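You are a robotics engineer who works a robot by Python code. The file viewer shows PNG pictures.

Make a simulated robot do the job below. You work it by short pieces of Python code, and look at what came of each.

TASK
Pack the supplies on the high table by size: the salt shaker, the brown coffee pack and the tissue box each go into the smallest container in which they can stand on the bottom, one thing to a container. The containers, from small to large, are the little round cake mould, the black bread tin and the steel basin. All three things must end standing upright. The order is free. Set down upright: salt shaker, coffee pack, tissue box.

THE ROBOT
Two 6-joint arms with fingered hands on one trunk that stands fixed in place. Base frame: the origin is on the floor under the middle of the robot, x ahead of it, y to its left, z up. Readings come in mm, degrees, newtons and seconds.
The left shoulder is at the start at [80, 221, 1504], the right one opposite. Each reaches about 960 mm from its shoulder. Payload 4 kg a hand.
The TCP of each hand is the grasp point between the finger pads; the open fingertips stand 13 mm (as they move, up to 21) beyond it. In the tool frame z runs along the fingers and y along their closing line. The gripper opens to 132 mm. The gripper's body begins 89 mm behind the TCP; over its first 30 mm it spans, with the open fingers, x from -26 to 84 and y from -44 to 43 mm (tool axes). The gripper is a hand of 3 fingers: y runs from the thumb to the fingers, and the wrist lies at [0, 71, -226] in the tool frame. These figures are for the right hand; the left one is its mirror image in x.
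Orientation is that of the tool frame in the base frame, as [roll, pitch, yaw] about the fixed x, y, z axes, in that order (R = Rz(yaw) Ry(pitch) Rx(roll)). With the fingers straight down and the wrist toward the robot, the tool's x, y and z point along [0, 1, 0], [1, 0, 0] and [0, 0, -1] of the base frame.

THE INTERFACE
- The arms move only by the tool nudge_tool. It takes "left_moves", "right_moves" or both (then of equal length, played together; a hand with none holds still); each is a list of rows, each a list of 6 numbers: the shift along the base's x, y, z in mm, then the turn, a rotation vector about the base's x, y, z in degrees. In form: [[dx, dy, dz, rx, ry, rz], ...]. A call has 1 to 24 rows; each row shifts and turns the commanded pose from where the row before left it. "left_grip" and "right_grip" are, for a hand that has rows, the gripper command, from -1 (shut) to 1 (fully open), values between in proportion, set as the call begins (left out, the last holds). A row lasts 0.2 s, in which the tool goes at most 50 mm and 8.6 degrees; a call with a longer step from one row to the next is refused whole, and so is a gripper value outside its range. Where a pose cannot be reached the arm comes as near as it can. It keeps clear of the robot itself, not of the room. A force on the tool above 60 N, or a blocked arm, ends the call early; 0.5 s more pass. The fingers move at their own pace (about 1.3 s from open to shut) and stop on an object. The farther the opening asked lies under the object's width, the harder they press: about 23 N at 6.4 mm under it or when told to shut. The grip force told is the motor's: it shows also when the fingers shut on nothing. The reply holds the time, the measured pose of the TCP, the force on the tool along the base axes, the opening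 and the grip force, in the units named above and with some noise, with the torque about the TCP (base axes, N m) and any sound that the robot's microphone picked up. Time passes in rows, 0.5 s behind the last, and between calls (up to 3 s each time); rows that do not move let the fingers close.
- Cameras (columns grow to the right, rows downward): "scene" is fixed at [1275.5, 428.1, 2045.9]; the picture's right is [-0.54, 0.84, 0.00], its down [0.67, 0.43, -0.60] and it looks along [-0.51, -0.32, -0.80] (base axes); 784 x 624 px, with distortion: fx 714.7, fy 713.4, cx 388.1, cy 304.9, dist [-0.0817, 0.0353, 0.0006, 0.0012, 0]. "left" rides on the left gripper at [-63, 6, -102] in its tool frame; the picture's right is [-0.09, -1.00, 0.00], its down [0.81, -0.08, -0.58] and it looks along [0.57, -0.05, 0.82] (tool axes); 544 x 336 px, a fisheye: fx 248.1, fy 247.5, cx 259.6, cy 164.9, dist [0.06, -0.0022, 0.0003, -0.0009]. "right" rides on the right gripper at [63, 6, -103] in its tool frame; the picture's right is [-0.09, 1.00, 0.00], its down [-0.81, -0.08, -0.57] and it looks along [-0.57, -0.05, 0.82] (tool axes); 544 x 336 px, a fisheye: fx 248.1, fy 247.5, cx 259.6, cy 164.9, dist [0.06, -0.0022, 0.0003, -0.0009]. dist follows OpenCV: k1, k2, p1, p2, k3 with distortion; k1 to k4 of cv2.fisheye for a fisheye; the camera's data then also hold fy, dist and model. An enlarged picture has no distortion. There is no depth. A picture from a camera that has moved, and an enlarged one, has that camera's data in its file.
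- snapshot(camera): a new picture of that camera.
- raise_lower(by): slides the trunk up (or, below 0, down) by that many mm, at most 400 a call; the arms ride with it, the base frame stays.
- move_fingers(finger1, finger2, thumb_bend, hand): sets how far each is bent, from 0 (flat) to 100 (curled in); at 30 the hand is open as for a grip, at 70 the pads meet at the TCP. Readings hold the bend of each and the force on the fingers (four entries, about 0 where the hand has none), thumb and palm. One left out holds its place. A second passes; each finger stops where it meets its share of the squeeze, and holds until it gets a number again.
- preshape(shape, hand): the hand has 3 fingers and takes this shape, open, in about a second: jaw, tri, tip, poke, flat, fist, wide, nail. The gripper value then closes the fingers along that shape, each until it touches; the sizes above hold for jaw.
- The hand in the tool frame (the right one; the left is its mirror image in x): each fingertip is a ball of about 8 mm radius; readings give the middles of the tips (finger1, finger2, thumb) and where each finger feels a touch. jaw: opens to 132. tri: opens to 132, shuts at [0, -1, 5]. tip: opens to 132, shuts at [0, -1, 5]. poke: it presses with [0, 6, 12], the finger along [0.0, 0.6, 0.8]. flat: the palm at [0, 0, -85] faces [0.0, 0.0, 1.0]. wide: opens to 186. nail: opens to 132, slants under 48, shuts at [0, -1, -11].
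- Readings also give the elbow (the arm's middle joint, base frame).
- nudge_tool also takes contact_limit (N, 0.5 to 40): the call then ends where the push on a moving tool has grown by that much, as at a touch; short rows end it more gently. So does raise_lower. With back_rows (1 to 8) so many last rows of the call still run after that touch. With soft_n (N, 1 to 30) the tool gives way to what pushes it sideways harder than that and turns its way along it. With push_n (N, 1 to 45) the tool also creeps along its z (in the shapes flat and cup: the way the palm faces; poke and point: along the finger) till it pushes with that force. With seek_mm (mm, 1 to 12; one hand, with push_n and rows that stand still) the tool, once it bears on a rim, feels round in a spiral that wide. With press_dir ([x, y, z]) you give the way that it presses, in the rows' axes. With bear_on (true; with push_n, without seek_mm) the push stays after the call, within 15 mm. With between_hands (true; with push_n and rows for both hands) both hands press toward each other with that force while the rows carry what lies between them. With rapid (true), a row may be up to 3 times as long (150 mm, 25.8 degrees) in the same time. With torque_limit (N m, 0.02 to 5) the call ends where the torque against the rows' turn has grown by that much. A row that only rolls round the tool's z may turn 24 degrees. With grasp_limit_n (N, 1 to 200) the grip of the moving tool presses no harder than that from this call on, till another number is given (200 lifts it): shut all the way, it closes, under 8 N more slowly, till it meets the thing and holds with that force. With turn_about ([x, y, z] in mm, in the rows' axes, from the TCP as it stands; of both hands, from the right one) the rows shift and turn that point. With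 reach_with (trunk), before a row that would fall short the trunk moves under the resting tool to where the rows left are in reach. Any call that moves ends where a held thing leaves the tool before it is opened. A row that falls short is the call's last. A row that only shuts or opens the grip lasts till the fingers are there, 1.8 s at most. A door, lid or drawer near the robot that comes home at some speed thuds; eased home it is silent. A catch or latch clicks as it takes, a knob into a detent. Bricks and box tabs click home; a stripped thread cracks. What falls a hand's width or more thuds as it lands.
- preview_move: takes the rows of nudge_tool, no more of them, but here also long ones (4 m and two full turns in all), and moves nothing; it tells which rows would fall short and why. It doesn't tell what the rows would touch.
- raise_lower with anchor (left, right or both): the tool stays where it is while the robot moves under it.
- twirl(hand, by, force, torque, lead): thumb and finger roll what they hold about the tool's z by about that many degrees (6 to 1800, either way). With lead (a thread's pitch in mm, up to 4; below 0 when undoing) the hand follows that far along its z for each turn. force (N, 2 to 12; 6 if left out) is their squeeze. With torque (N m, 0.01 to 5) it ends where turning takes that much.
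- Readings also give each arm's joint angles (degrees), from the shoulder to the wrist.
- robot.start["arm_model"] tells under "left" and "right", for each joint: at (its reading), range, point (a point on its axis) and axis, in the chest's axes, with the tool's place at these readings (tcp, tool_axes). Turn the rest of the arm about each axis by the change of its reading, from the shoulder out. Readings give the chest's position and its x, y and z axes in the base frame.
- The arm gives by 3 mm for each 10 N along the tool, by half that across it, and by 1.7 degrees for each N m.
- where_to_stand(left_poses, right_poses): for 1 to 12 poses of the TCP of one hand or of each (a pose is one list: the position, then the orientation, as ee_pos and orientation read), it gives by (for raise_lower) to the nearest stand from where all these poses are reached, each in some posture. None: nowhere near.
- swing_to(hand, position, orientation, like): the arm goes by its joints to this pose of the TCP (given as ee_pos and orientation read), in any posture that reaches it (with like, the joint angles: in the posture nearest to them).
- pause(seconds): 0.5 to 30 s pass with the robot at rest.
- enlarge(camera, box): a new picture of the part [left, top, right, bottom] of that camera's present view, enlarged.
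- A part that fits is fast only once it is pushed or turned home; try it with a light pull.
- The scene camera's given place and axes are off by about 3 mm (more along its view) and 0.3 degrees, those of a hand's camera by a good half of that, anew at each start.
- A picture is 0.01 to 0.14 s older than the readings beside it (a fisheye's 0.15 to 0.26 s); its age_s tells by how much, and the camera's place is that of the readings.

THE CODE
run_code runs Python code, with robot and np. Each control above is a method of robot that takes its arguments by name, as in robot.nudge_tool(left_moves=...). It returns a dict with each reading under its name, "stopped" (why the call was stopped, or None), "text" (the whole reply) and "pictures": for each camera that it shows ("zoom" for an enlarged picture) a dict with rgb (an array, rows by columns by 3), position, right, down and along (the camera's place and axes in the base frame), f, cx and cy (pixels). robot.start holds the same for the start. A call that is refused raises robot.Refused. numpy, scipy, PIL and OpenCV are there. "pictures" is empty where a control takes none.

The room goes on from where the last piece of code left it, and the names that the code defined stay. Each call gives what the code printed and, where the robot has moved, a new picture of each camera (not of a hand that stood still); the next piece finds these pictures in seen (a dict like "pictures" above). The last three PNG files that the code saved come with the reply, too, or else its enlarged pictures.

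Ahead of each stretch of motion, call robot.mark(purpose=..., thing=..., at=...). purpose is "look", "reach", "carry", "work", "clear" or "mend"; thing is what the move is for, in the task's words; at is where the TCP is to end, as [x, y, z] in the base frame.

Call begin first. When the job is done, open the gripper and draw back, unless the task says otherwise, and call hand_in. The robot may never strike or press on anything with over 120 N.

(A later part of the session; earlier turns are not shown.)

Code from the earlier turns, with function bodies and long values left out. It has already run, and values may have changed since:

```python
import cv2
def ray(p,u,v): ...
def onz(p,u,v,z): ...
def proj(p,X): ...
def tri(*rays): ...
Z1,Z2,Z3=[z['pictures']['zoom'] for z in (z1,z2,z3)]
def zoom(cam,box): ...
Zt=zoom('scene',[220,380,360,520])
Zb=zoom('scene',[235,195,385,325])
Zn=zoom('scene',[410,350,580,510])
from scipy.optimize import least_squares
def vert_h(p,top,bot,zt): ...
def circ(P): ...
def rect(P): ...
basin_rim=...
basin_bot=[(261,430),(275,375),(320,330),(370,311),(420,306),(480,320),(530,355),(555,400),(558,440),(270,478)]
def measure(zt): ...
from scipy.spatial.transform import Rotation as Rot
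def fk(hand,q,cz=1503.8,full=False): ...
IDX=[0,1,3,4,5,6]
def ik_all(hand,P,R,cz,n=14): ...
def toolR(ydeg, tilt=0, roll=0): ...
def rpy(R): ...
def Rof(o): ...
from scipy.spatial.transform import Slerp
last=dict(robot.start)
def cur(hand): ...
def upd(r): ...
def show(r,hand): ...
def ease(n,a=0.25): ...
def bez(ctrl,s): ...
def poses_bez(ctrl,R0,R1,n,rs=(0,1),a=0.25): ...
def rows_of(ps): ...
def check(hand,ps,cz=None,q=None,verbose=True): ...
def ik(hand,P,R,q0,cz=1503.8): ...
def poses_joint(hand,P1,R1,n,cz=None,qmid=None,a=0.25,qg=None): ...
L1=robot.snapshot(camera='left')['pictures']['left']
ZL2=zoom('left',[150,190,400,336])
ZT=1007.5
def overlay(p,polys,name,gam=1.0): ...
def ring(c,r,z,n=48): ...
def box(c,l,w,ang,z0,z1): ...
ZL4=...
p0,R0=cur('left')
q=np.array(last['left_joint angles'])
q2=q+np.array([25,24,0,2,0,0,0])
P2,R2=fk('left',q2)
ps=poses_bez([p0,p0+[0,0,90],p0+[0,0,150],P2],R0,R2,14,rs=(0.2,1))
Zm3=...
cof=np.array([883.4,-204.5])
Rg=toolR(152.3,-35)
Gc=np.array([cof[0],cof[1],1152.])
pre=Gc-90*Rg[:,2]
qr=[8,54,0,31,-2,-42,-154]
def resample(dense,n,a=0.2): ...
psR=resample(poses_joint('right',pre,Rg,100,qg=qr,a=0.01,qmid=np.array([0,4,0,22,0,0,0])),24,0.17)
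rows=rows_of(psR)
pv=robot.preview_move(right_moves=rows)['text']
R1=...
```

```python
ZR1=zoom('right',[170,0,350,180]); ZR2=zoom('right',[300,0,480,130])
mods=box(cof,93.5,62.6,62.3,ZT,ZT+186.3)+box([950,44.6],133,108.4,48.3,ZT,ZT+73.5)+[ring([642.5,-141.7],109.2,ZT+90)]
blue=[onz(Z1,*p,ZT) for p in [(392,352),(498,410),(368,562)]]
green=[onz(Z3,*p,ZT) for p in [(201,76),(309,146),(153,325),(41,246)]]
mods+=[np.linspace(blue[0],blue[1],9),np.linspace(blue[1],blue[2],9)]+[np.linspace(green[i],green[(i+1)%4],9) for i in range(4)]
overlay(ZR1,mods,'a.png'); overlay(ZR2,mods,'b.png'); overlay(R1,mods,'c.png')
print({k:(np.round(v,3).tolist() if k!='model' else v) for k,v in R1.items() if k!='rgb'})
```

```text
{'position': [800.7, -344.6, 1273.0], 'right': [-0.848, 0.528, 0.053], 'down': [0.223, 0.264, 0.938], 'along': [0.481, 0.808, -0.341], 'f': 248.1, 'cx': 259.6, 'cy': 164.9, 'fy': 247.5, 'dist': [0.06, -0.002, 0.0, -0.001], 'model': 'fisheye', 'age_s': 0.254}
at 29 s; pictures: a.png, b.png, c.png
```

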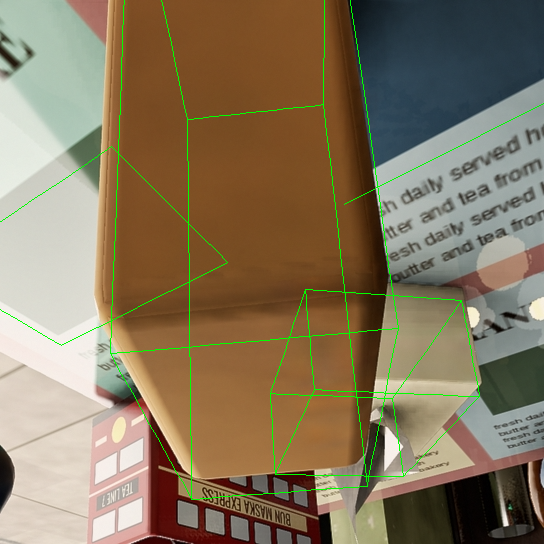

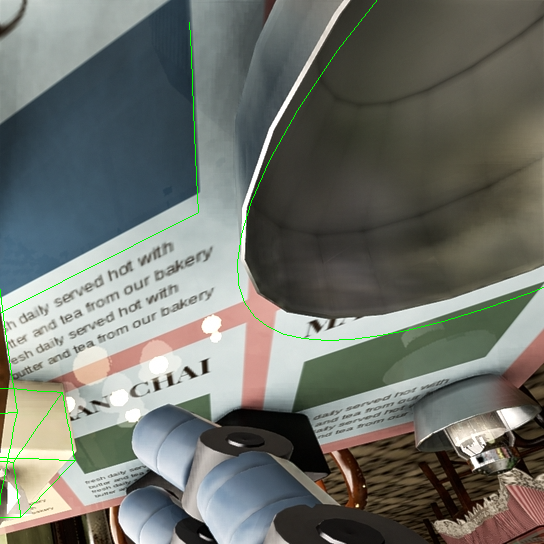

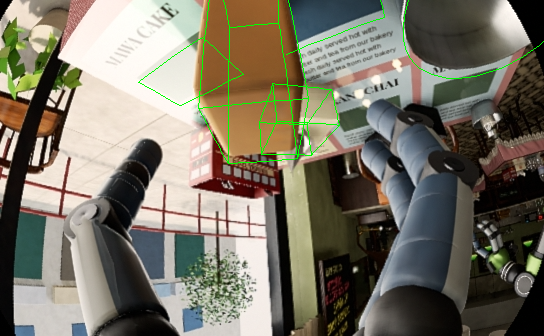

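```python
print({k:(np.round(v,3).tolist()) for k,v in ZR2.items() if k!='rgb'})
print('blue corner',tri(ray(Z1,498,410),ray(ZR2,199,205)))
rimR=[(347,0),(305,62),(271,130),(244,208),(245,257),(262,290),(297,309),(345,317),(400,313),(455,301),(510,281)]
midR=[(275,222),(300,232),(350,234),(400,225),(450,208),(500,181),(540,156)]
botR=[(322,85),(345,100),(380,104),(420,97),(460,78),(500,50),(540,17)]
midS=[(146,370),(155,325),(180,275),(215,238),(255,207),(320,182),(400,170),(480,177),(545,197)]
def fitring(obs):
    def f(x):
        return np.concatenate([[np.hypot(*(onz(p,*uv,x[2])[:2]-x[:2]))-x[3] for uv in pts] for p,pts in obs])
    s=least_squares(f,[640,-142,ZT+50,90]); return s.x-[0,0,ZT,0],np.abs(s.fun).max()
print('rim',fitring([(Zb,basin_rim),(ZR2,rimR)]))
print('mid',fitring([(Zb,midS),(ZR2,midR)]))
print('bot',fitring([(Zb,basin_bot),(ZR2,botR)]))
for h in (30,40,50,60): print(h,circ([onz(Zb,*p,ZT+h) for p in [(165,470),(200,503),(250,535),(340,566),(430,568),(520,545),(600,495),(640,440)]]),circ([onz(Zb,*p,ZT+h) for p in midS]))
for uv in [(103,305),(385,288),(190,474),(360,462)]: print(onz(ZR1,*uv,ZT+180))
```

```text
{'position': [800.7, -344.6, 1273.0], 'right': [-0.848, 0.528, 0.053], 'down': [0.223, 0.264, 0.938], 'along': [0.481, 0.808, -0.341], 'f': 447.6, 'cx': -73.9, 'cy': 535.5, 'age_s': 0.254}
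blue corner (array([ 746.6,  -93.4, 1004.1]), [0.31471803111797786, 0.31471803111813024])
rim (array([ 636.5, -146.7,   80.8,  110.5]), np.float64(2.3783179570717152))
mid (array([ 637.5, -146.7,   32. ,   97.7]), np.float64(4.214354100383261))
bot (array([ 685.4, -106.7,   63. ,   57.7]), np.float64(22.934230609972197))
30 (array([ 636.3, -145.1]), np.float64(100.03242842375701)) (array([ 634.4, -150.1]), np.float64(95.77738404119259))
40 (array([ 642.7, -139.4]), np.float64(99.04043686858226)) (array([ 640.8, -144.4]), np.float64(94.8275884834628))
50 (array([ 649. , -133.8]), np.float64(98.04844531340737)) (array([ 647.1, -138.6]), np.float64(93.87779292574085))
60 (array([ 655.3, -128.1]), np.float64(97.05645375823086)) (array([ 653.5, -132.9]), np.float64(92.92799736800882))
[ 884.6 -267.6 1187.5]
[ 833.7 -237.6 1187.5]
[ 928.  -184.6 1187.5]
[ 876.1 -156.1 1187.5]
at 29 s; pictures: none, as the robot has not moved
```

```python
p0,R0=cur('right')
Gc=np.array([882.,-207,1148.]); Rg=toolR(152.4,-35)
ps=poses_bez([p0,Gc],R0,Rg,7,a=0.35)
check('right',ps,verbose=False)
r=upd(robot.nudge_tool(right_moves=rows_of(ps),right_grip=0.45)); show(r,'right')
```

```text
max step 19.8 0.0
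stopped: None t 31.9
  ee_pos [882.5, -206.7, 1148.5]
  orientation [180.0, 35.0, -117.7]
  force [0.6, -0.4, -1.1]
  ft_torque [0.0, -0.02, -0.01]
  grip_width 96.0
  grasp_force 0.0
  finger forces [0.1, 0.1, 0.0, 0.0, 0.1, 0.0]
  fingertips [[11.2, 54.4, 5.5], [-12.6, 54.6, 5.7], [0.4, -57.0, 3.9]]
  joint angles [5.9, 56.6, 0.0, 40.8, 13.4, -47.5, -149.5]
  chest [5.5, 1.5, 1503.2]
at 32 s; pictures: scene, right
```

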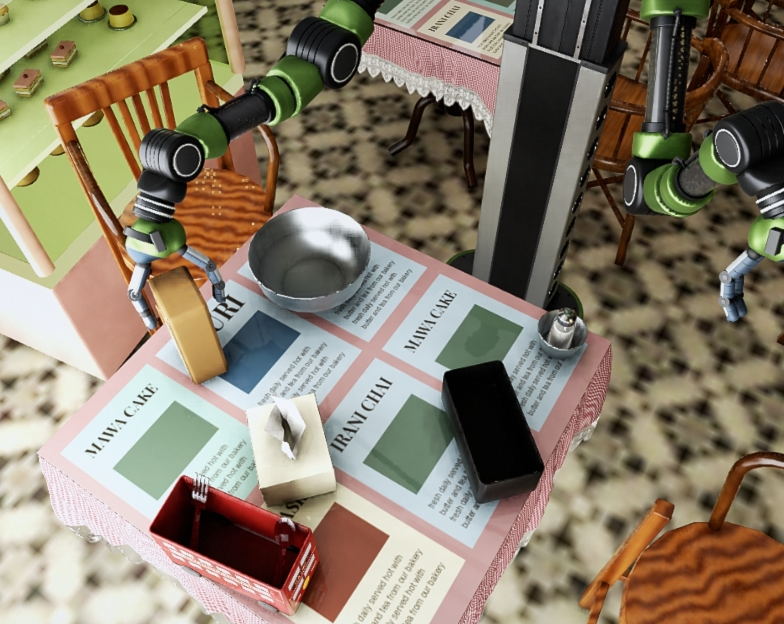

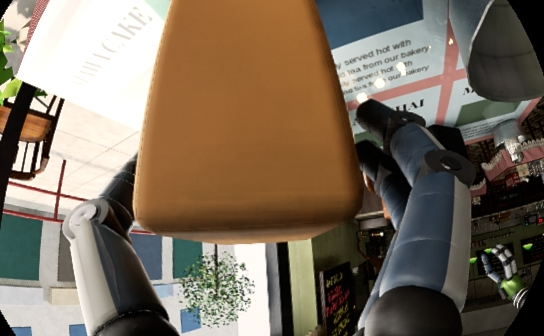

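```python
r=upd(robot.nudge_tool(right_moves=[[0]*6],right_grip=-1,grasp_limit_n=22)); show(r,'right'); print(r.get('right_touch'))
R2=robot.snapshot(camera='right')['pictures']['right']
for h in (55,60,65,70):
    print(h,rect([onz(Zn,*p,ZT+h) for p in [(186,84),(410,36),(587,473),(338,530)]]))
print([onz(Zn,*p,ZT) for p in [(178,190),(320,606),(549,551)]], onz(Zn,384,138,ZT+5))
ob=box([1090,60],10,10,0,ZT,ZT+1)
for h in (80,100,120): print('bus',h,[onz(Z3,*p,ZT+h) for p in [(217,260),(540,393),(466,555),(128,403)]])
print('bus base',onz(Z3,490,613,ZT),onz(Z3,555,478,ZT))
```

```text
stopped: None t 34.1
  ee_pos [882.8, -206.6, 1148.1]
  orientation [179.9, 35.0, -117.7]
  force [1.0, 0.3, -0.5]
  ft_torque [0.05, 0.05, 0.06]
  grip_width 58.8
  grasp_force 22.0
  finger forces [9.5, 9.4, 0.0, 0.1, 19.5, 0.0]
  fingertips [[11.8, 34.1, 5.3], [-11.5, 34.2, 5.3], [-0.1, -40.6, 3.4]]
  joint angles [5.9, 56.7, 0.0, 40.7, 13.5, -47.6, -149.7]
  chest [6.7, 0.6, 1504.0]
[[10.9, 29.0, 4.1], [-12.0, 29.0, 5.2], [0.9, -35.2, 3.6]]
55 (array([ 747.6,  281.3, 1062.5]), [98.4, 202.1, 98.7, 201.0], [136.5, 46.4, -44.2, -133.7])
60 (array([ 750.3,  282.1, 1067.5]), [97.9, 201.1, 98.2, 200.0], [136.5, 46.4, -44.2, -133.7])
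65 (array([ 753. ,  282.8, 1072.5]), [97.4, 200.0, 97.7, 198.9], [136.5, 46.4, -44.2, -133.7])
70 (array([ 755.7,  283.6, 1077.5]), [96.9, 199.0, 97.2, 197.9], [136.5, 46.4, -44.2, -133.7])
[array([ 730.2,  184. , 1007.5]), array([ 860.2,  322.4, 1007.5]), array([ 792.1,  387.7, 1007.5])] [ 662.9  247.3 1012.5]
bus 80 [array([1081. ,  -47.1, 1087.5]), array([1043.2,  158.1, 1087.5]), array([1133.9,  176.3, 1087.5]), array([1170.5,  -31. , 1087.5])]
bus 100 [array([1085.1,  -37.2, 1107.5]), array([1048.1,  163.8, 1107.5]), array([1136.9,  181.6, 1107.5]), array([1172.7,  -21.4, 1107.5])]
bus 120 [array([1089.1,  -27.3, 1127.5]), array([1052.9,  169.4, 1127.5]), array([1139.8,  186.8, 1127.5]), array([1174.9,  -11.9, 1127.5])]
bus base [1139.6  185.7 1007.5] [1059.8  172.8 1007.5]
at 34 s; pictures: scene, right
```

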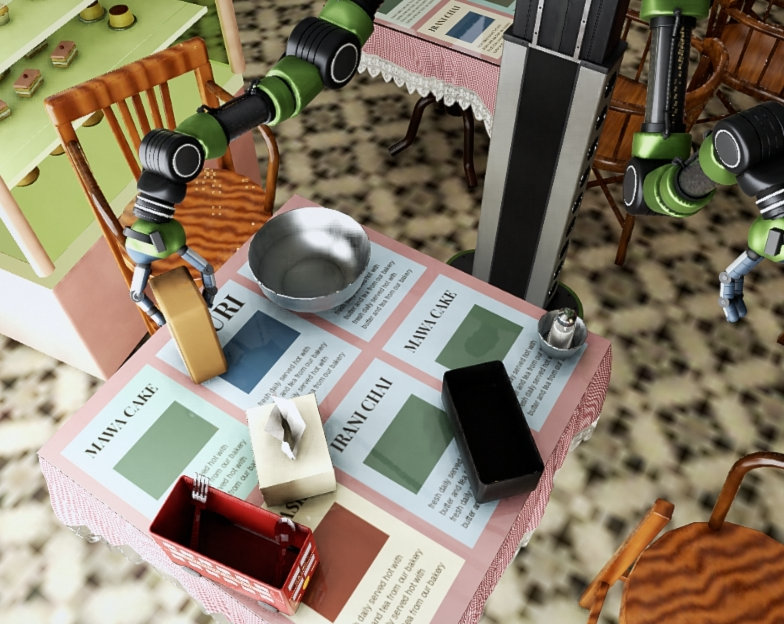

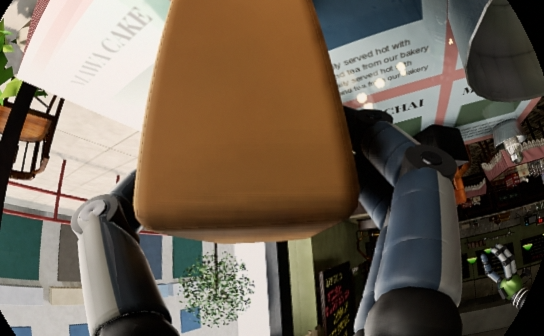

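```python
def up(p,k):
    q=dict(p); q['rgb']=cv2.resize(p['rgb'],None,fx=k,fy=k,interpolation=cv2.INTER_CUBIC)
    q['f']=p['f']*k; q['fy']=p.get('fy',p['f'])*k; q['cx']=(p['cx']+.5)*k-.5; q['cy']=(p['cy']+.5)*k-.5
    return q
tin=np.array([760.5,284.8])
tm=box(tin,197,96,46.4,ZT,ZT+79)
overlay(up(L1,2),tm,'a.png',0.5); overlay(Zn,tm,'b.png',0.5); overlay(ZL4,tm,'c.png',0.5)
```

```text
at 34 s; pictures: a.png, b.png, c.png
```

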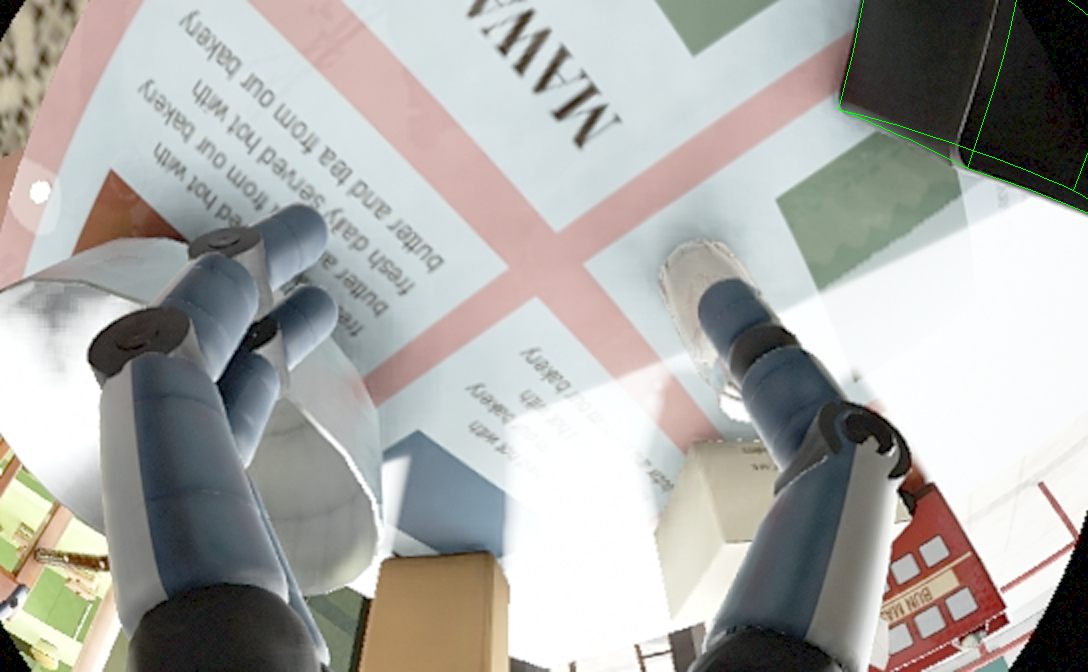

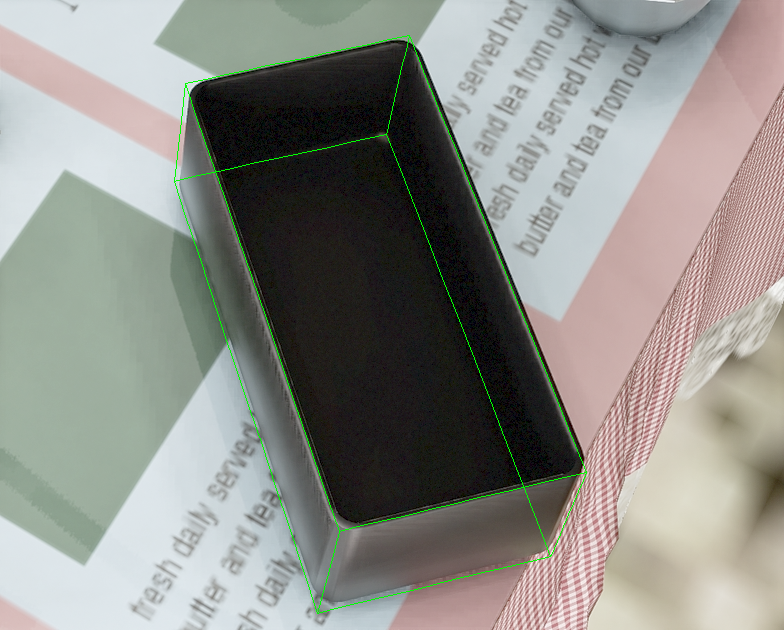

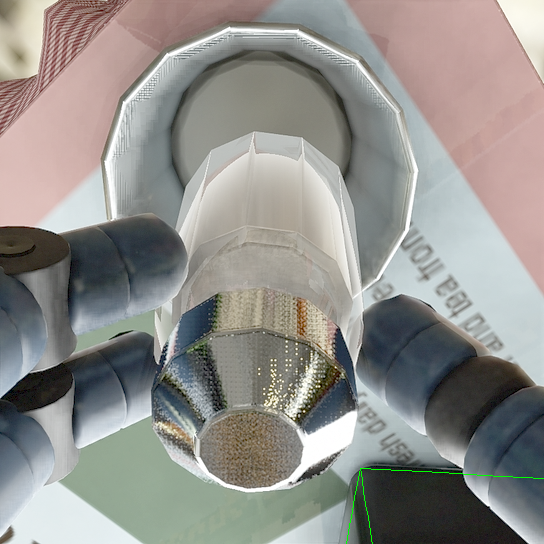

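```python
p0,R0=cur('right')
G=np.array([742.5,271.6,1246]); Rt=toolR(136.4,-35)
ps=poses_bez([p0,p0+[0,0,130],[830,-150,1285],[745,120,1285],G+[0,0,45],G],R0,Rt,24,rs=(0.15,0.9))
print([p.round().tolist() for p,R in ps])
q=check('right',ps)
print('right wrist',fk('right',q,full=True)[2][5],'left pts',[x.round().tolist() for x in fk('left',last['left_joint angles'],full=True)[2][3:]])
pv=robot.preview_move(right_moves=rows_of(ps))['text']; print(pv)
if 'every row is in reach' in pv:
    robot.mark(purpose='carry',thing='brown coffee pack',at=[742.5,271.6,1153])
    r=upd(robot.nudge_tool(right_moves=rows_of(ps))); show(r,'right')
    Zn3=zoom('scene',[400,290,600,510]); R3=robot.snapshot(camera='right')['pictures']['right']
```

```text
[[883.0, -207.0, 1148.0], [883.0, -207.0, 1151.0], [883.0, -206.0, 1159.0], [882.0, -206.0, 1172.0], [880.0, -203.0, 1191.0], [875.0, -195.0, 1213.0], [865.0, -177.0, 1235.0], [853.0, -152.0, 1251.0], [841.0, -124.0, 1262.0], [829.0, -94.0, 1269.0], [818.0, -64.0, 1273.0], [808.0, -34.0, 1277.0], [799.0, -3.0, 1279.0], [789.0, 28.0, 1281.0], [781.0, 60.0, 1281.0], [773.0, 91.0, 1282.0], [766.0, 123.0, 1281.0], [759.0, 155.0, 1280.0], [753.0, 186.0, 1278.0], [748.0, 216.0, 1275.0], [745.0, 239.0, 1270.0], [743.0, 257.0, 1264.0], [743.0, 268.0, 1256.0], [743.0, 271.0, 1249.0], [742.0, 272.0, 1246.0]]
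0 [ 883. -207. 1148.] [   6.   59.   36.   14.  -45. -150.] 0.0
3 [ 882. -206. 1172.] [   6.   58.   41.   13.  -49. -149.] 0.0
6 [ 865. -177. 1235.] [   3.   56.   56.    9.  -62. -143.] 0.0
9 [ 829.  -94. 1269.] [  -5.   51.   72.   -2.  -72. -131.] 0.0
12 [ 799.   -3. 1279.] [ -15.   49.   77.  -12.  -77. -120.] 0.0
15 [ 773.   91. 1282.] [ -25.   51.   75.  -22.  -80. -109.] 0.0
18 [ 753.  186. 1278.] [-34.  55.  65. -32. -80. -97.] 0.0
21 [ 743.  257. 1264.] [-40.  61.  50. -37. -76. -86.] 0.0
24 [ 742.  272. 1246.] [-41.  62.  45. -38. -73. -83.] 0.0
max step 32.5 1.2
right wrist [ 602.   226.7 1430.6] left pts [[276.0, 335.0, 1203.0], [352.0, 380.0, 1279.0], [452.0, 438.0, 1481.0], [485.0, 490.0, 1448.0]]
every row is in reach
right fingertips at the last pose, as now bent (base frame): [[712.0, 289.0, 1236.0], [725.0, 303.0, 1249.0], [772.0, 243.0, 1244.0]]
stopped: None t 40.4
  ee_pos [741.1, 269.7, 1248.3]
  orientation [179.9, 35.1, -133.6]
  force [0.4, -0.9, -5.6]
  ft_torque [0.01, 0.0, -0.03]
  grip_width 58.0
  grasp_force 21.9
  finger forces [10.5, 10.4, 0.0, 0.0, 20.8, 0.1]
  fingertips [[11.8, 34.1, 5.3], [-11.5, 34.2, 5.3], [-0.1, -40.6, 3.4]]
  joint angles [-40.7, 60.4, 0.0, 49.9, -38.0, -75.1, -84.5]
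  chest [5.5, 2.3, 1502.5]
at 40 s; pictures: scene, right, 059_zoom.png
```

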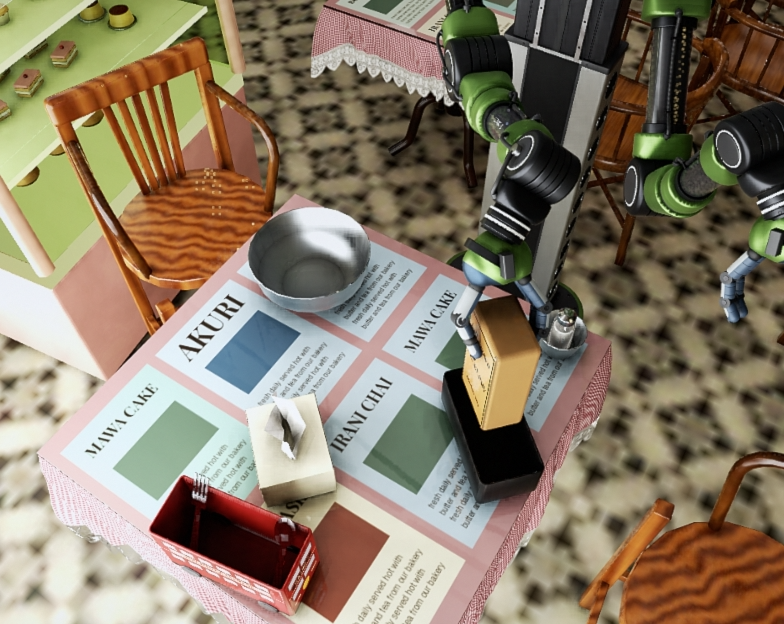

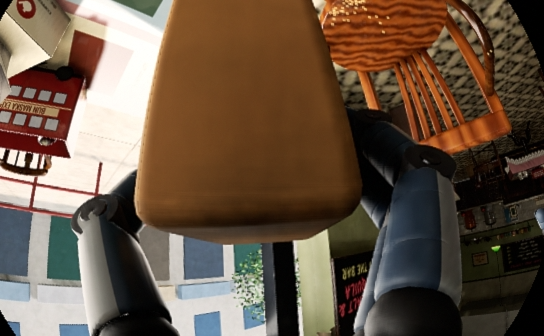

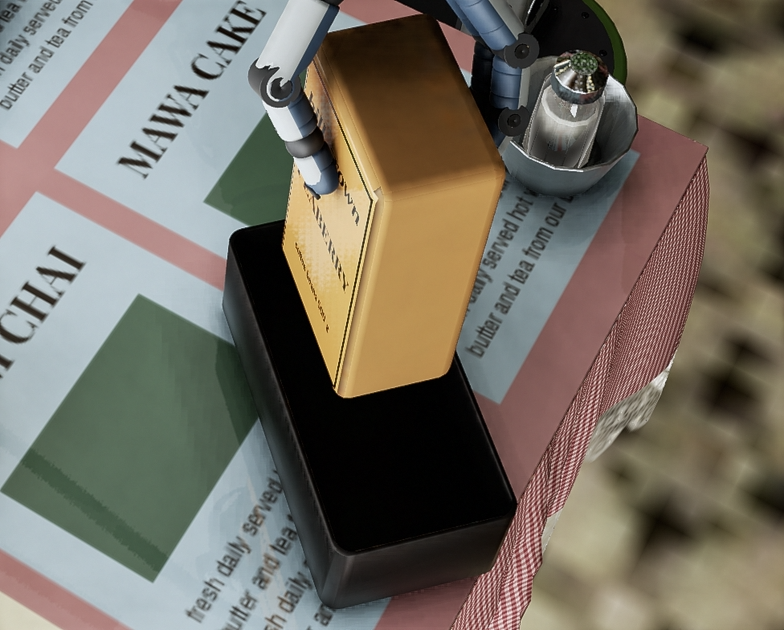

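```python
zb=1248.3-(1148.1-1006)
for z in (zb-3,zb,zb+3):
    A,B,C=[onz(Zn3,*p,z) for p in [(280,248),(339,401),(452,375)]]
    c=(A+C)/2; d=np.array([np.cos(np.radians(46.4)),np.sin(np.radians(46.4))]); n=np.array([-d[1],d[0]])
    print(z,c,np.linalg.norm(A-B).round(1),np.linalg.norm(B-C).round(1),np.degrees(np.arctan2(*(B-A)[1::-1])).round(1),'rel tin',((c[:2]-[758.5,284])@d).round(1),((c[:2]-[758.5,284])@n).round(1))
overlay(Zn3,box([743.4,267.6],93.5,63,46.4,zb,zb+186)+box([758.5,284],198,96.5,46.4,ZT,ZT+75),'a.png',0.7)
```

```text
1103.2 [ 740.4  271.1 1103.2] 95.3 61.9 47.6 rel tin -21.8 4.3
1106.2 [ 742.1  271.6 1106.2] 95.0 61.7 47.6 rel tin -20.3 3.4
1109.2 [ 743.8  272.1 1109.2] 94.7 61.5 47.6 rel tin -18.7 2.5
at 40 s; pictures: a.png
```

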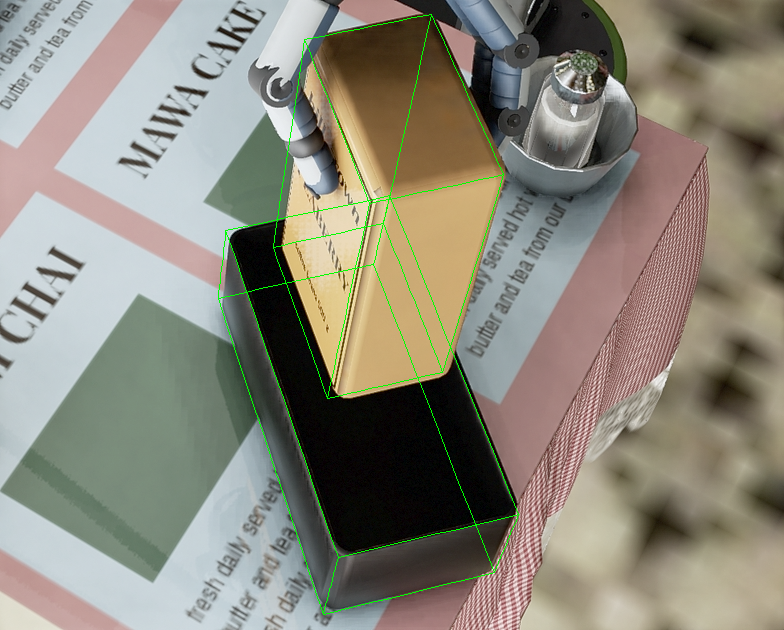

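```python
r=upd(robot.nudge_tool(right_moves=[[0.5,-0.5,-6,0,0,0],[0.9,-0.9,-15,0,0,0],[0,0,-21,0,0,0],[0,0,-21,0,0,0],[0,0,-15,0,0,0],[0,0,-7,0,0,0]])); show(r,'right')
if r['stopped'] is None and r['right_force'][2]<-3.5:
    r=upd(robot.nudge_tool(right_moves=[[0,0,-2.5,0,0,0]]*9,contact_limit=5)); show(r,'right')
```

```text
stopped: None t 42.1
  ee_pos [743.2, 270.0, 1161.4]
  orientation [179.9, 35.1, -133.6]
  force [-0.4, 0.1, -4.6]
  ft_torque [-0.02, 0.06, 0.0]
  grip_width 58.0
  grasp_force 22.0
  finger forces [10.5, 10.4, 0.0, 0.0, 20.8, 0.0]
  fingertips [[11.8, 34.1, 5.3], [-11.5, 34.2, 5.3], [-0.1, -40.6, 3.4]]
  joint angles [-40.5, 57.4, 0.0, 41.5, -40.3, -66.1, -77.1]
  chest [5.4, 2.3, 1502.5]
stopped: stopped in row 7 (right hand): the force on the tool changed by as much as was asked; the commanded pose now lies on the row's line, as far along as the tool got t 44.0
  ee_pos [742.8, 267.7, 1152.8]
  orientation [179.8, 35.1, -133.7]
  force [0.0, 0.8, -2.5]
  ft_torque [0.07, 0.03, -0.01]
  grip_width 58.0
  grasp_force 21.8
  finger forces [11.2, 10.6, 0.0, 0.0, 21.2, 0.0]
  fingertips [[11.8, 34.1, 5.3], [-11.5, 34.2, 5.3], [-0.1, -40.6, 3.4]]
  joint angles [-40.4, 57.3, 0.0, 40.2, -40.7, -65.1, -76.1]
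  chest [5.1, 2.4, 1502.4]
at 44 s; pictures: scene, right
```

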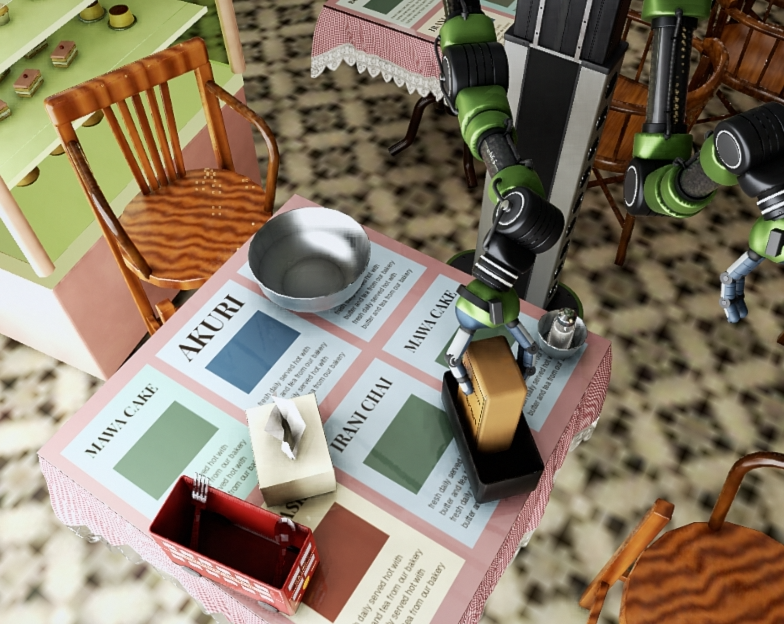

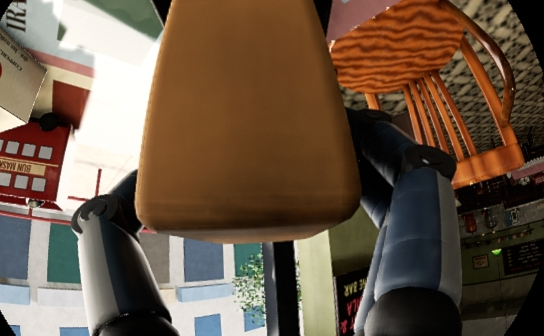

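```python
bas=np.array([636.5,-146.7])
def fitfixed(p,pts):
    s=least_squares(lambda x:[np.hypot(*(onz(p,*uv,x[0])[:2]-bas))-x[1] for uv in pts],[1010,60]); return s.x,np.abs(s.fun).max()
print(fitfixed(Zb,basin_bot),fitfixed(ZR2,botR),fitfixed(ZR2,midR),fitfixed(Zb,midS))
tb=np.array([949.,43.5]); d=np.array([np.cos(np.radians(48.3)),np.sin(np.radians(48.3)),0])
for th,off in ((50,25),(47,25),(45,30)):
  Rb=toolR(138.3,-th); Gt=np.r_[tb,1064]-off*d
  for cz in (1320,1290):
    print('--',th,off,cz)
    for nm,P,R in (('grasp',Gt,Rb),('pre',Gt-80*Rb[:,2],Rb),('lift',Gt+[-20,-20,100],Rb),('over',np.r_[bas,1180]-off*d,Rb),('in',np.r_[bas,1088]-off*d,Rb),('out',np.r_[bas,1088]-off*d-90*Rb[:,2],Rb)):
        q,e=ik('right',P,R,[-12,58,0,45,-16,-52,-108],cz); pts=fk('right',q,cz,True)[2]
        print(nm,P,q[IDX].round(),round(e,1),'elbow',pts[3].round(),'wrist',pts[5].round())
```

```text
(array([1000.4,   58.6]), np.float64(2.0456815967169746)) (array([997.4,  60.5]), np.float64(2.4958277284204584)) (array([1037.1,  100.3]), np.float64(3.758471045245173)) (array([1040.2,   96.9]), np.float64(1.587887516517526))
-- 50 25 1320
grasp [ 932.4   24.8 1064. ] [-13.  67.  29. -18. -38. -97.] 0.0 elbow [ 430. -137. 1209.] wrist [ 765.  -57. 1209.]
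pre [ 891.6  -20.9 1115.4] [ -10.   56.   61.  -10.  -57. -108.] 0.0 elbow [ 406. -161. 1141.] wrist [ 724. -103. 1260.]
lift [ 912.4    4.8 1164. ] [ -12.   65.   51.  -12.  -56. -106.] 0.0 elbow [ 427. -146. 1195.] wrist [ 745.  -77. 1309.]
over [ 619.9 -165.4 1180. ] [   4.   30.  130.    4. -100. -120.] 0.0 elbow [ 302. -237. 1016.] wrist [ 452. -247. 1325.]
in [ 619.9 -165.4 1088. ] [   4.   17.  128.    4.  -85. -121.] 0.0 elbow [ 227. -231.  973.] wrist [ 452. -247. 1233.]
out [ 574.  -216.8 1145.9] [  13.   22.  137.   12.  -99. -124.] 0.0 elbow [ 250. -262.  986.] wrist [ 406. -299. 1291.]
-- 50 25 1290
grasp [ 932.4   24.8 1064. ] [-13.  68.  33. -17. -42. -99.] 0.0 elbow [ 431. -137. 1182.] wrist [ 765.  -57. 1209.]
pre [ 891.6  -20.9 1115.4] [ -10.   58.   61.  -10.  -60. -109.] 0.0 elbow [ 413. -160. 1125.] wrist [ 724. -103. 1260.]
lift [ 912.4    4.8 1164. ] [ -12.   67.   51.  -12.  -59. -106.] 0.0 elbow [ 432. -145. 1181.] wrist [ 745.  -77. 1309.]
over [ 619.9 -165.4 1180. ] [   4.   35.  130.    4. -104. -120.] 0.0 elbow [ 326. -238. 1005.] wrist [ 452. -247. 1325.]
in [ 619.9 -165.4 1088. ] [   4.   21.  129.    4.  -90. -121.] 0.0 elbow [ 251. -233.  954.] wrist [ 452. -247. 1233.]
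out [ 574.  -216.8 1145.9] [  13.   27.  137.   13. -104. -122.] 0.0 elbow [ 278. -268.  973.] wrist [ 406. -299. 1291.]
-- 47 25 1320
grasp [ 932.4   24.8 1064. ] [-14.  71.  23. -20. -38. -97.] 0.0 elbow [ 436. -133. 1233.] wrist [ 770.  -51. 1218.]
pre [ 893.4  -18.9 1118.6] [ -11.   58.   58.  -12.  -59. -109.] 0.0 elbow [ 413. -156. 1156.] wrist [ 731.  -95. 1272.]
lift [ 912.4    4.8 1164. ] [ -13.   67.   48.  -13.  -58. -107.] 0.0 elbow [ 431. -142. 1209.] wrist [ 750.  -71. 1318.]
over [ 619.9 -165.4 1180. ] [   3.   32.  129.    2. -103. -122.] 0.0 elbow [ 311. -233. 1023.] wrist [ 457. -241. 1334.]
in [ 619.9 -165.4 1088. ] [   3.   19.  128.    2.  -88. -122.] 0.0 elbow [ 237. -229.  978.] wrist [ 457. -241. 1242.]
out [ 576.1 -214.5 1149.4] [  12.   24.  136.   10. -102. -125.] 0.0 elbow [ 265. -260.  994.] wrist [ 413. -291. 1303.]
-- 47 25 1290
grasp [ 932.4   24.8 1064. ] [ -14.   71.   28.  -18.  -43. -100.] 0.0 elbow [ 436. -133. 1203.] wrist [ 770.  -51. 1218.]
pre [ 893.4  -18.9 1118.6] [ -11.   61.   58.  -11.  -61. -109.] 0.0 elbow [ 419. -155. 1140.] wrist [ 731.  -95. 1272.]
lift [ 912.4    4.8 1164. ] [ -13.   70.   47.  -13.  -60. -107.] 0.0 elbow [ 436. -141. 1196.] wrist [ 750.  -71. 1318.]
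over [ 619.9 -165.4 1180. ] [   3.   37.  129.    2. -107. -122.] 0.0 elbow [ 334. -235. 1013.] wrist [ 457. -241. 1334.]
in [ 619.9 -165.4 1088. ] [   3.   23.  128.    2.  -93. -122.] 0.0 elbow [ 261. -231.  960.] wrist [ 457. -241. 1242.]
out [ 576.1 -214.5 1149.4] [  12.   29.  136.   10. -107. -124.] 0.0 elbow [ 292. -265.  982.] wrist [ 413. -291. 1303.]
-- 45 30 1320
grasp [ 929.    21.1 1064. ] [-14.  71.  23. -20. -40. -98.] 0.0 elbow [ 436. -133. 1234.] wrist [ 770.  -51. 1224.]
pre [ 891.4  -21.1 1120.6] [ -11.   59.   57.  -12.  -60. -110.] 0.0 elbow [ 415. -155. 1162.] wrist [ 732.  -93. 1280.]
lift [ 909.     1.1 1164. ] [ -13.   68.   48.  -14.  -60. -108.] 0.0 elbow [ 432. -142. 1212.] wrist [ 750.  -71. 1324.]
over [ 616.5 -169.1 1180. ] [   3.   33.  129.    1. -105. -123.] 0.0 elbow [ 315. -234. 1026.] wrist [ 458. -241. 1340.]
in [ 616.5 -169.1 1088. ] [   3.   20.  128.    1.  -90. -124.] 0.0 elbow [ 242. -230.  980.] wrist [ 458. -241. 1248.]
out [ 574.2 -216.6 1151.6] [  11.   26.  136.    9. -104. -126.] 0.0 elbow [ 273. -260.  999.] wrist [ 415. -289. 1311.]
-- 45 30 1290
grasp [ 929.    21.1 1064. ] [ -14.   71.   28.  -19.  -45. -101.] 0.0 elbow [ 436. -133. 1206.] wrist [ 770.  -51. 1224.]
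pre [ 891.4  -21.1 1120.6] [ -11.   62.   58.  -12.  -63. -110.] 0.0 elbow [ 421. -154. 1146.] wrist [ 732.  -93. 1280.]
lift [ 909.     1.1 1164. ] [ -13.   70.   47.  -14.  -62. -108.] 0.0 elbow [ 437. -141. 1200.] wrist [ 750.  -71. 1324.]
over [ 616.5 -169.1 1180. ] [   3.   38.  128.    1. -109. -123.] 0.0 elbow [ 339. -235. 1017.] wrist [ 458. -241. 1340.]
in [ 616.5 -169.1 1088. ] [   3.   24.  129.    1.  -95. -123.] 0.0 elbow [ 265. -231.  962.] wrist [ 458. -241. 1248.]
out [ 574.2 -216.6 1151.6] [  11.   31.  136.    9. -109. -125.] 0.0 elbow [ 300. -265.  988.] wrist [ 415. -289. 1311.]
at 44 s; pictures: none, as the robot has not moved
```

```python
p0,R0=cur('right')
Rb=toolR(138.3,-50); Gt=np.r_[tb,1064]-25*d; preT=Gt-85*Rb[:,2]; H=preT+[0,0,200]
ps=poses_bez([p0,p0-80*R0[:,2]+[0,0,30],p0-120*R0[:,2]+[0,0,70],[790,70,1330],H],R0,Rb,18,rs=(0.25,1))
print([p.round().tolist() for p,R in ps]); check('right',ps)
rows=rows_of(ps)
pv=robot.preview_move(right_moves=rows)['text']; print(pv)
if 'every row is in reach' in pv:
    robot.mark(purpose='clear',thing='brown coffee pack',at=H.round().tolist())
    r=upd(robot.nudge_tool(right_moves=[[0]*6],right_grip=0.55)); show(r,'right')
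    if r['right_grip_width']>90:
        r=upd(robot.nudge_tool(right_moves=rows,right_grip=1)); show(r,'right')
        Zn4=zoom('scene',[400,290,600,510])
```

```text
[[743.0, 268.0, 1153.0], [742.0, 267.0, 1156.0], [739.0, 263.0, 1166.0], [734.0, 258.0, 1182.0], [728.0, 249.0, 1204.0], [723.0, 235.0, 1233.0], [723.0, 217.0, 1259.0], [729.0, 195.0, 1280.0], [740.0, 169.0, 1296.0], [754.0, 143.0, 1307.0], [771.0, 117.0, 1314.0], [789.0, 91.0, 1319.0], [808.0, 66.0, 1321.0], [829.0, 41.0, 1322.0], [850.0, 17.0, 1322.0], [866.0, -1.0, 1321.0], [879.0, -14.0, 1320.0], [886.0, -21.0, 1319.0], [889.0, -24.0, 1319.0]]
0 [ 743.  268. 1153.] [-40.  59.  36. -41. -64. -75.] 0.0
3 [ 734.  258. 1182.] [-40.  56.  48. -39. -70. -81.] 0.0
6 [ 723.  217. 1259.] [-38.  53.  67. -35. -81. -92.] 0.0
9 [ 754.  143. 1307.] [ -30.   51.   77.  -28.  -81. -100.] 0.0
12 [ 808.   66. 1321.] [ -21.   52.   76.  -20.  -75. -104.] 0.0
15 [ 866.   -1. 1321.] [ -13.   55.   68.  -12.  -64. -108.] 0.0
18 [ 889.  -24. 1319.] [ -10.   57.   62.  -10.  -59. -109.] 0.0
max step 31.9 1.5
every row is in reach
right fingertips at the last pose, as now bent (base frame): [[861.0, -3.0, 1305.0], [871.0, 9.0, 1323.0], [921.0, -48.0, 1316.0]]
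stopped: None t 45.4
  ee_pos [742.8, 267.4, 1151.9]
  orientation [180.0, 35.1, -133.5]
  force [0.0, -0.7, 0.0]
  ft_torque [-0.06, 0.02, 0.0]
  grip_width 101.6
  grasp_force 0.1
  finger forces [0.0, 0.0, 0.0, 0.0, 0.0, 0.0]
  fingertips [[11.5, 58.1, 6.1], [-11.9, 58.5, 4.6], [0.1, -59.9, 4.0]]
  joint angles [-40.4, 57.2, 0.0, 40.2, -40.8, -65.0, -76.0]
  chest [4.5, 2.6, 1503.1]
stopped: None t 49.8
  ee_pos [888.3, -22.1, 1318.1]
  orientation [-179.6, 49.9, -131.5]
  force [0.1, -0.9, -0.2]
  ft_torque [0.04, 0.01, 0.01]
  grip_width 131.9
  grasp_force 0.0
  finger forces [0.0, 0.0, 0.0, 0.1, 0.1, 0.0]
  fingertips [[11.4, 73.6, 5.1], [-11.7, 73.6, 5.1], [-0.1, -75.3, 3.9]]
  joint angles [-10.3, 55.9, 0.0, 64.6, -9.8, -60.4, -108.9]
  chest [4.6, 1.3, 1503.2]
at 50 s; pictures: scene, right, 068_zoom.png
```

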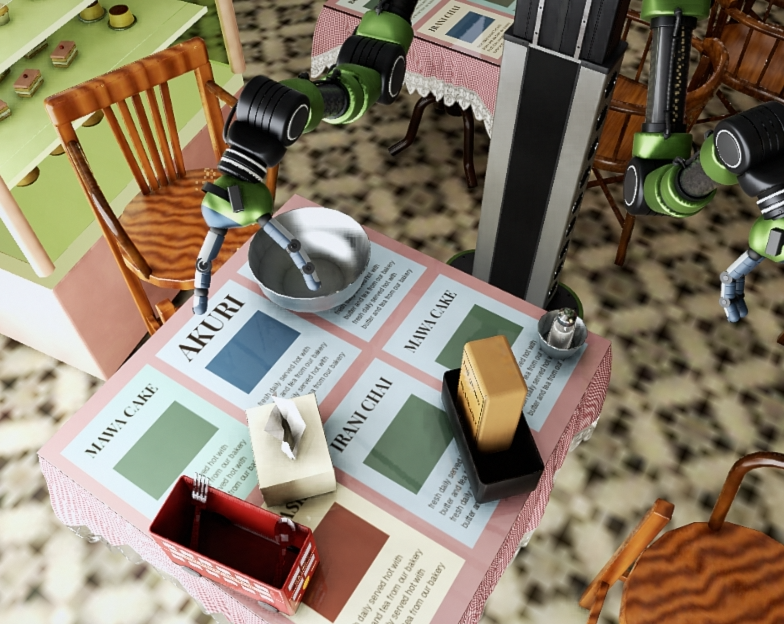

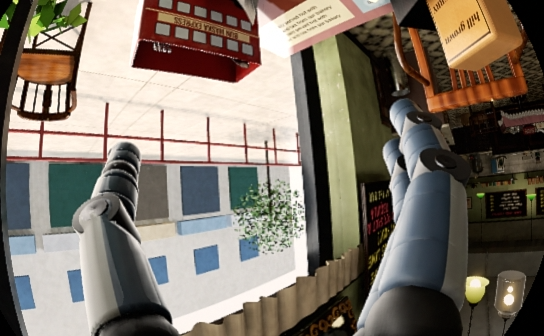

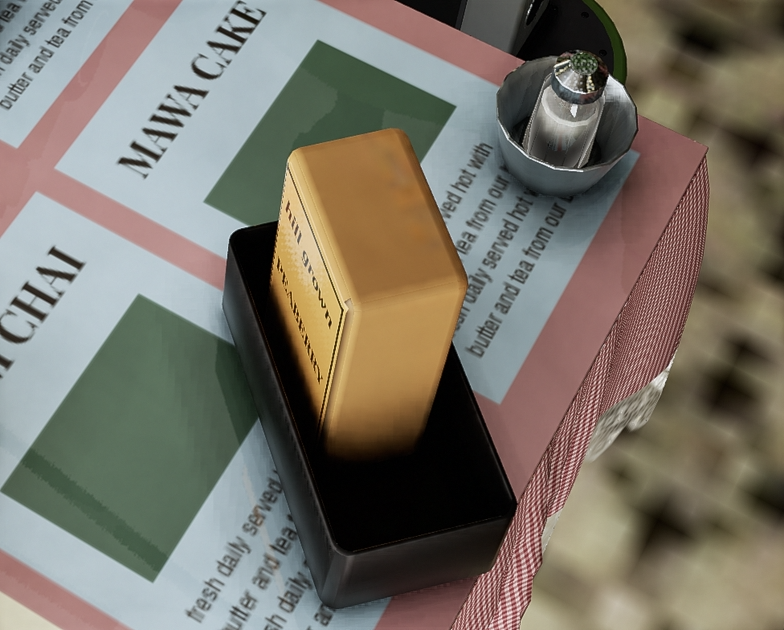

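```python
robot.mark(purpose='reach',thing='tissue box',at=Gt.round().tolist())
r=upd(robot.raise_lower(by=-200)); show(r,'right'); print(r['left_ee_pos'],r['left_force'])
R4=robot.snapshot(camera='right')['pictures']['right']
ZR4=zoom('right',[130,10,390,230])
tbm=box(tb,133,108.4,48.3,1006,1079.5)
overlay(ZR4,tbm,'a.png')
```

```text
stopped: None t 52.7
  ee_pos [890.5, -22.1, 1119.4]
  orientation [-179.6, 49.9, -131.5]
  force [1.1, 0.1, -1.0]
  ft_torque [0.0, -0.01, 0.01]
  grip_width 131.9
  grasp_force 0.0
  finger forces [0.0, 0.0, 0.1, 0.0, 0.1, 0.1]
  fingertips [[11.4, 73.6, 5.1], [-11.7, 73.6, 5.1], [-0.1, -75.3, 3.9]]
  joint angles [-10.3, 56.0, 0.0, 64.3, -9.9, -60.2, -108.8]
  chest [4.8, 0.9, 1303.1]
[562.7, 551.5, 1099.1] [0.0, 0.3, -0.2]
at 53 s; pictures: scene, right, left, a.png
```

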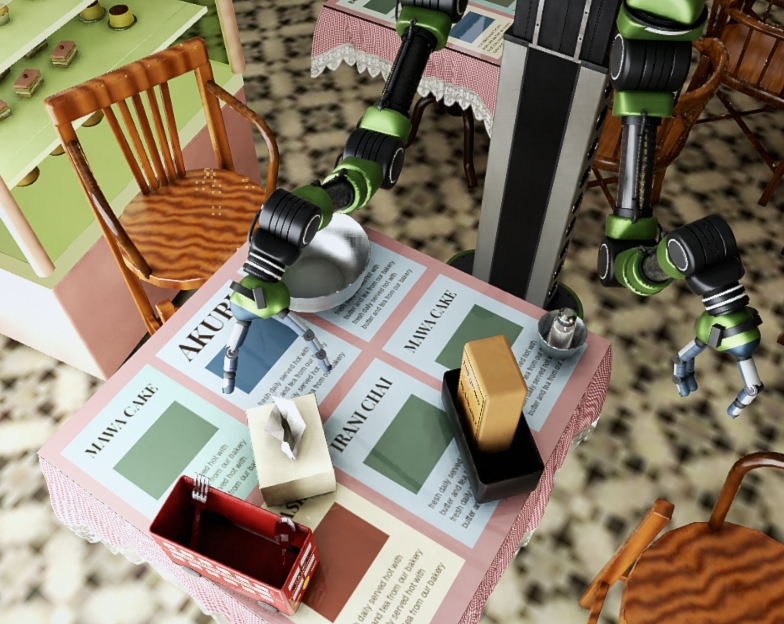

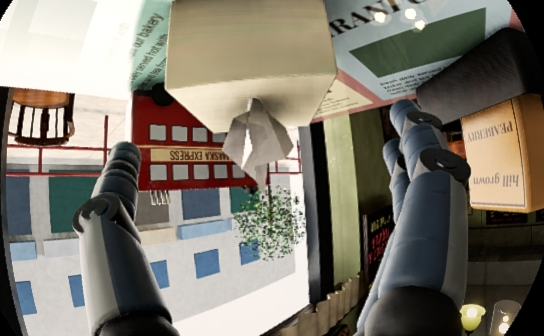

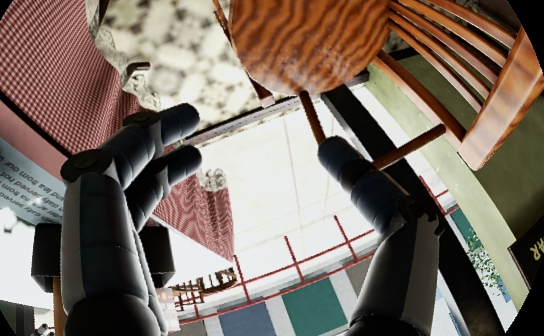

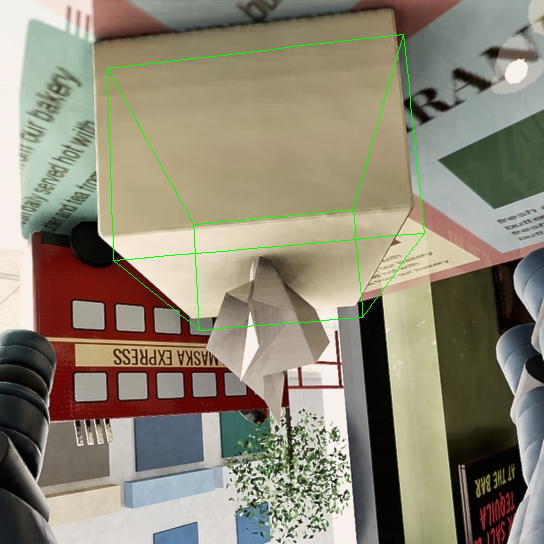

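```python
print('near thumb',tri(ray(Zt,197,133),ray(ZR4,99,237)),tri(ray(Zt,197,133),ray(ZL2,381,345)),tri(ray(ZR4,99,237),ray(ZL2,381,345)))
print('near fing',tri(ray(Zt,506,57),ray(ZR4,414,209)),tri(ray(Zt,506,57),ray(ZL2,427,264)),tri(ray(ZR4,414,209),ray(ZL2,427,264)))
print('far thumb',tri(ray(Zt,261,488),ray(ZR4,185,316)))
print('far fing',tri(ray(Zt,588,399),ray(ZR4,355,302)))
print('bottom near fing',tri(ray(ZR4,395,8),ray(ZL2,388,162)))
# pose from the hand camera alone, with the known size
obs=[((-1,-1,1),(99,237)),((-1,1,1),(414,209)),((1,-1,1),(185,316)),((1,1,1),(355,302)),((-1,-1,0),(93,40)),((-1,1,0),(395,8))]
def f(x):
    u=np.array([np.cos(np.radians(x[3])),np.sin(np.radians(x[3])),0]); v=np.array([-u[1],u[0],0])
    return np.concatenate([proj(ZR4,x[:3]+a*66.8*u+b*54.5*v+[0,0,(c-1)*x[4]])[0]-uv for (a,b,c),uv in obs])
s=least_squares(f,[949,43,1078,48,73]); print(s.x,s.fun)
p,R=cur('right'); print('box centre in tool',R.T@(s.x[:3]-p))
# fingertips as seen
tips=[p+R@np.array(t) for t in last['right_fingertips']]
def ball(c,pic):
    o=np.array(pic['position']); w=(c-o)/np.linalg.norm(c-o); a=np.cross(w,[0,0,1]); a/=np.linalg.norm(a); b=np.cross(w,a)
    return np.array([c+8*(np.cos(t)*a+np.sin(t)*b) for t in np.linspace(0,6.29,24)])
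overlay(up(R4,2),[ball(t,R4) for t in tips],'a.png')
Zh=zoom('scene',[200,320,360,440]); overlay(Zh,[ball(t,Zh) for t in tips],'b.png')
```

```text
near thumb (array([ 943.8,  -46.4, 1072. ]), [1.394314385272369, 1.394314385272336]) (array([ 945. ,  -42.8, 1077.7]), [0.4456707158006366, 0.44567071580055345]) (array([ 949.4,  -45.7, 1073.1]), [2.756779415678499, 2.7567794156784986])
near fing (array([ 863.1,   26.9, 1072.2]), [2.3447136858313957, 2.344713685831421]) (array([ 863.7,   29.4, 1079.4]), [1.3158580339414938, 1.3158580339414208]) (array([ 866.7,   26.3, 1074.7]), [3.3197765937982946, 3.319776593798246])
far thumb (array([1034.4,   51.1, 1069.6]), [3.7551358273491346, 3.755135827349279])
far fing (array([ 952.2,  124.8, 1069.9]), [2.327862098161969, 2.3278620981621354])
bottom near fing (array([ 866.2,   25.8, 1001.7]), [3.2508134632116863, 3.250813463211725])
[ 950.8   38.8 1071.2   47.2   73.8] [-0.2 -2.2  0.3 -0.5  3.8  1.8 -1.4  3.3 -0.5 -0.9 -0.9  0.9]
box centre in tool [-18.2  -4.1  96.6]
at 53 s; pictures: a.png, b.png
```

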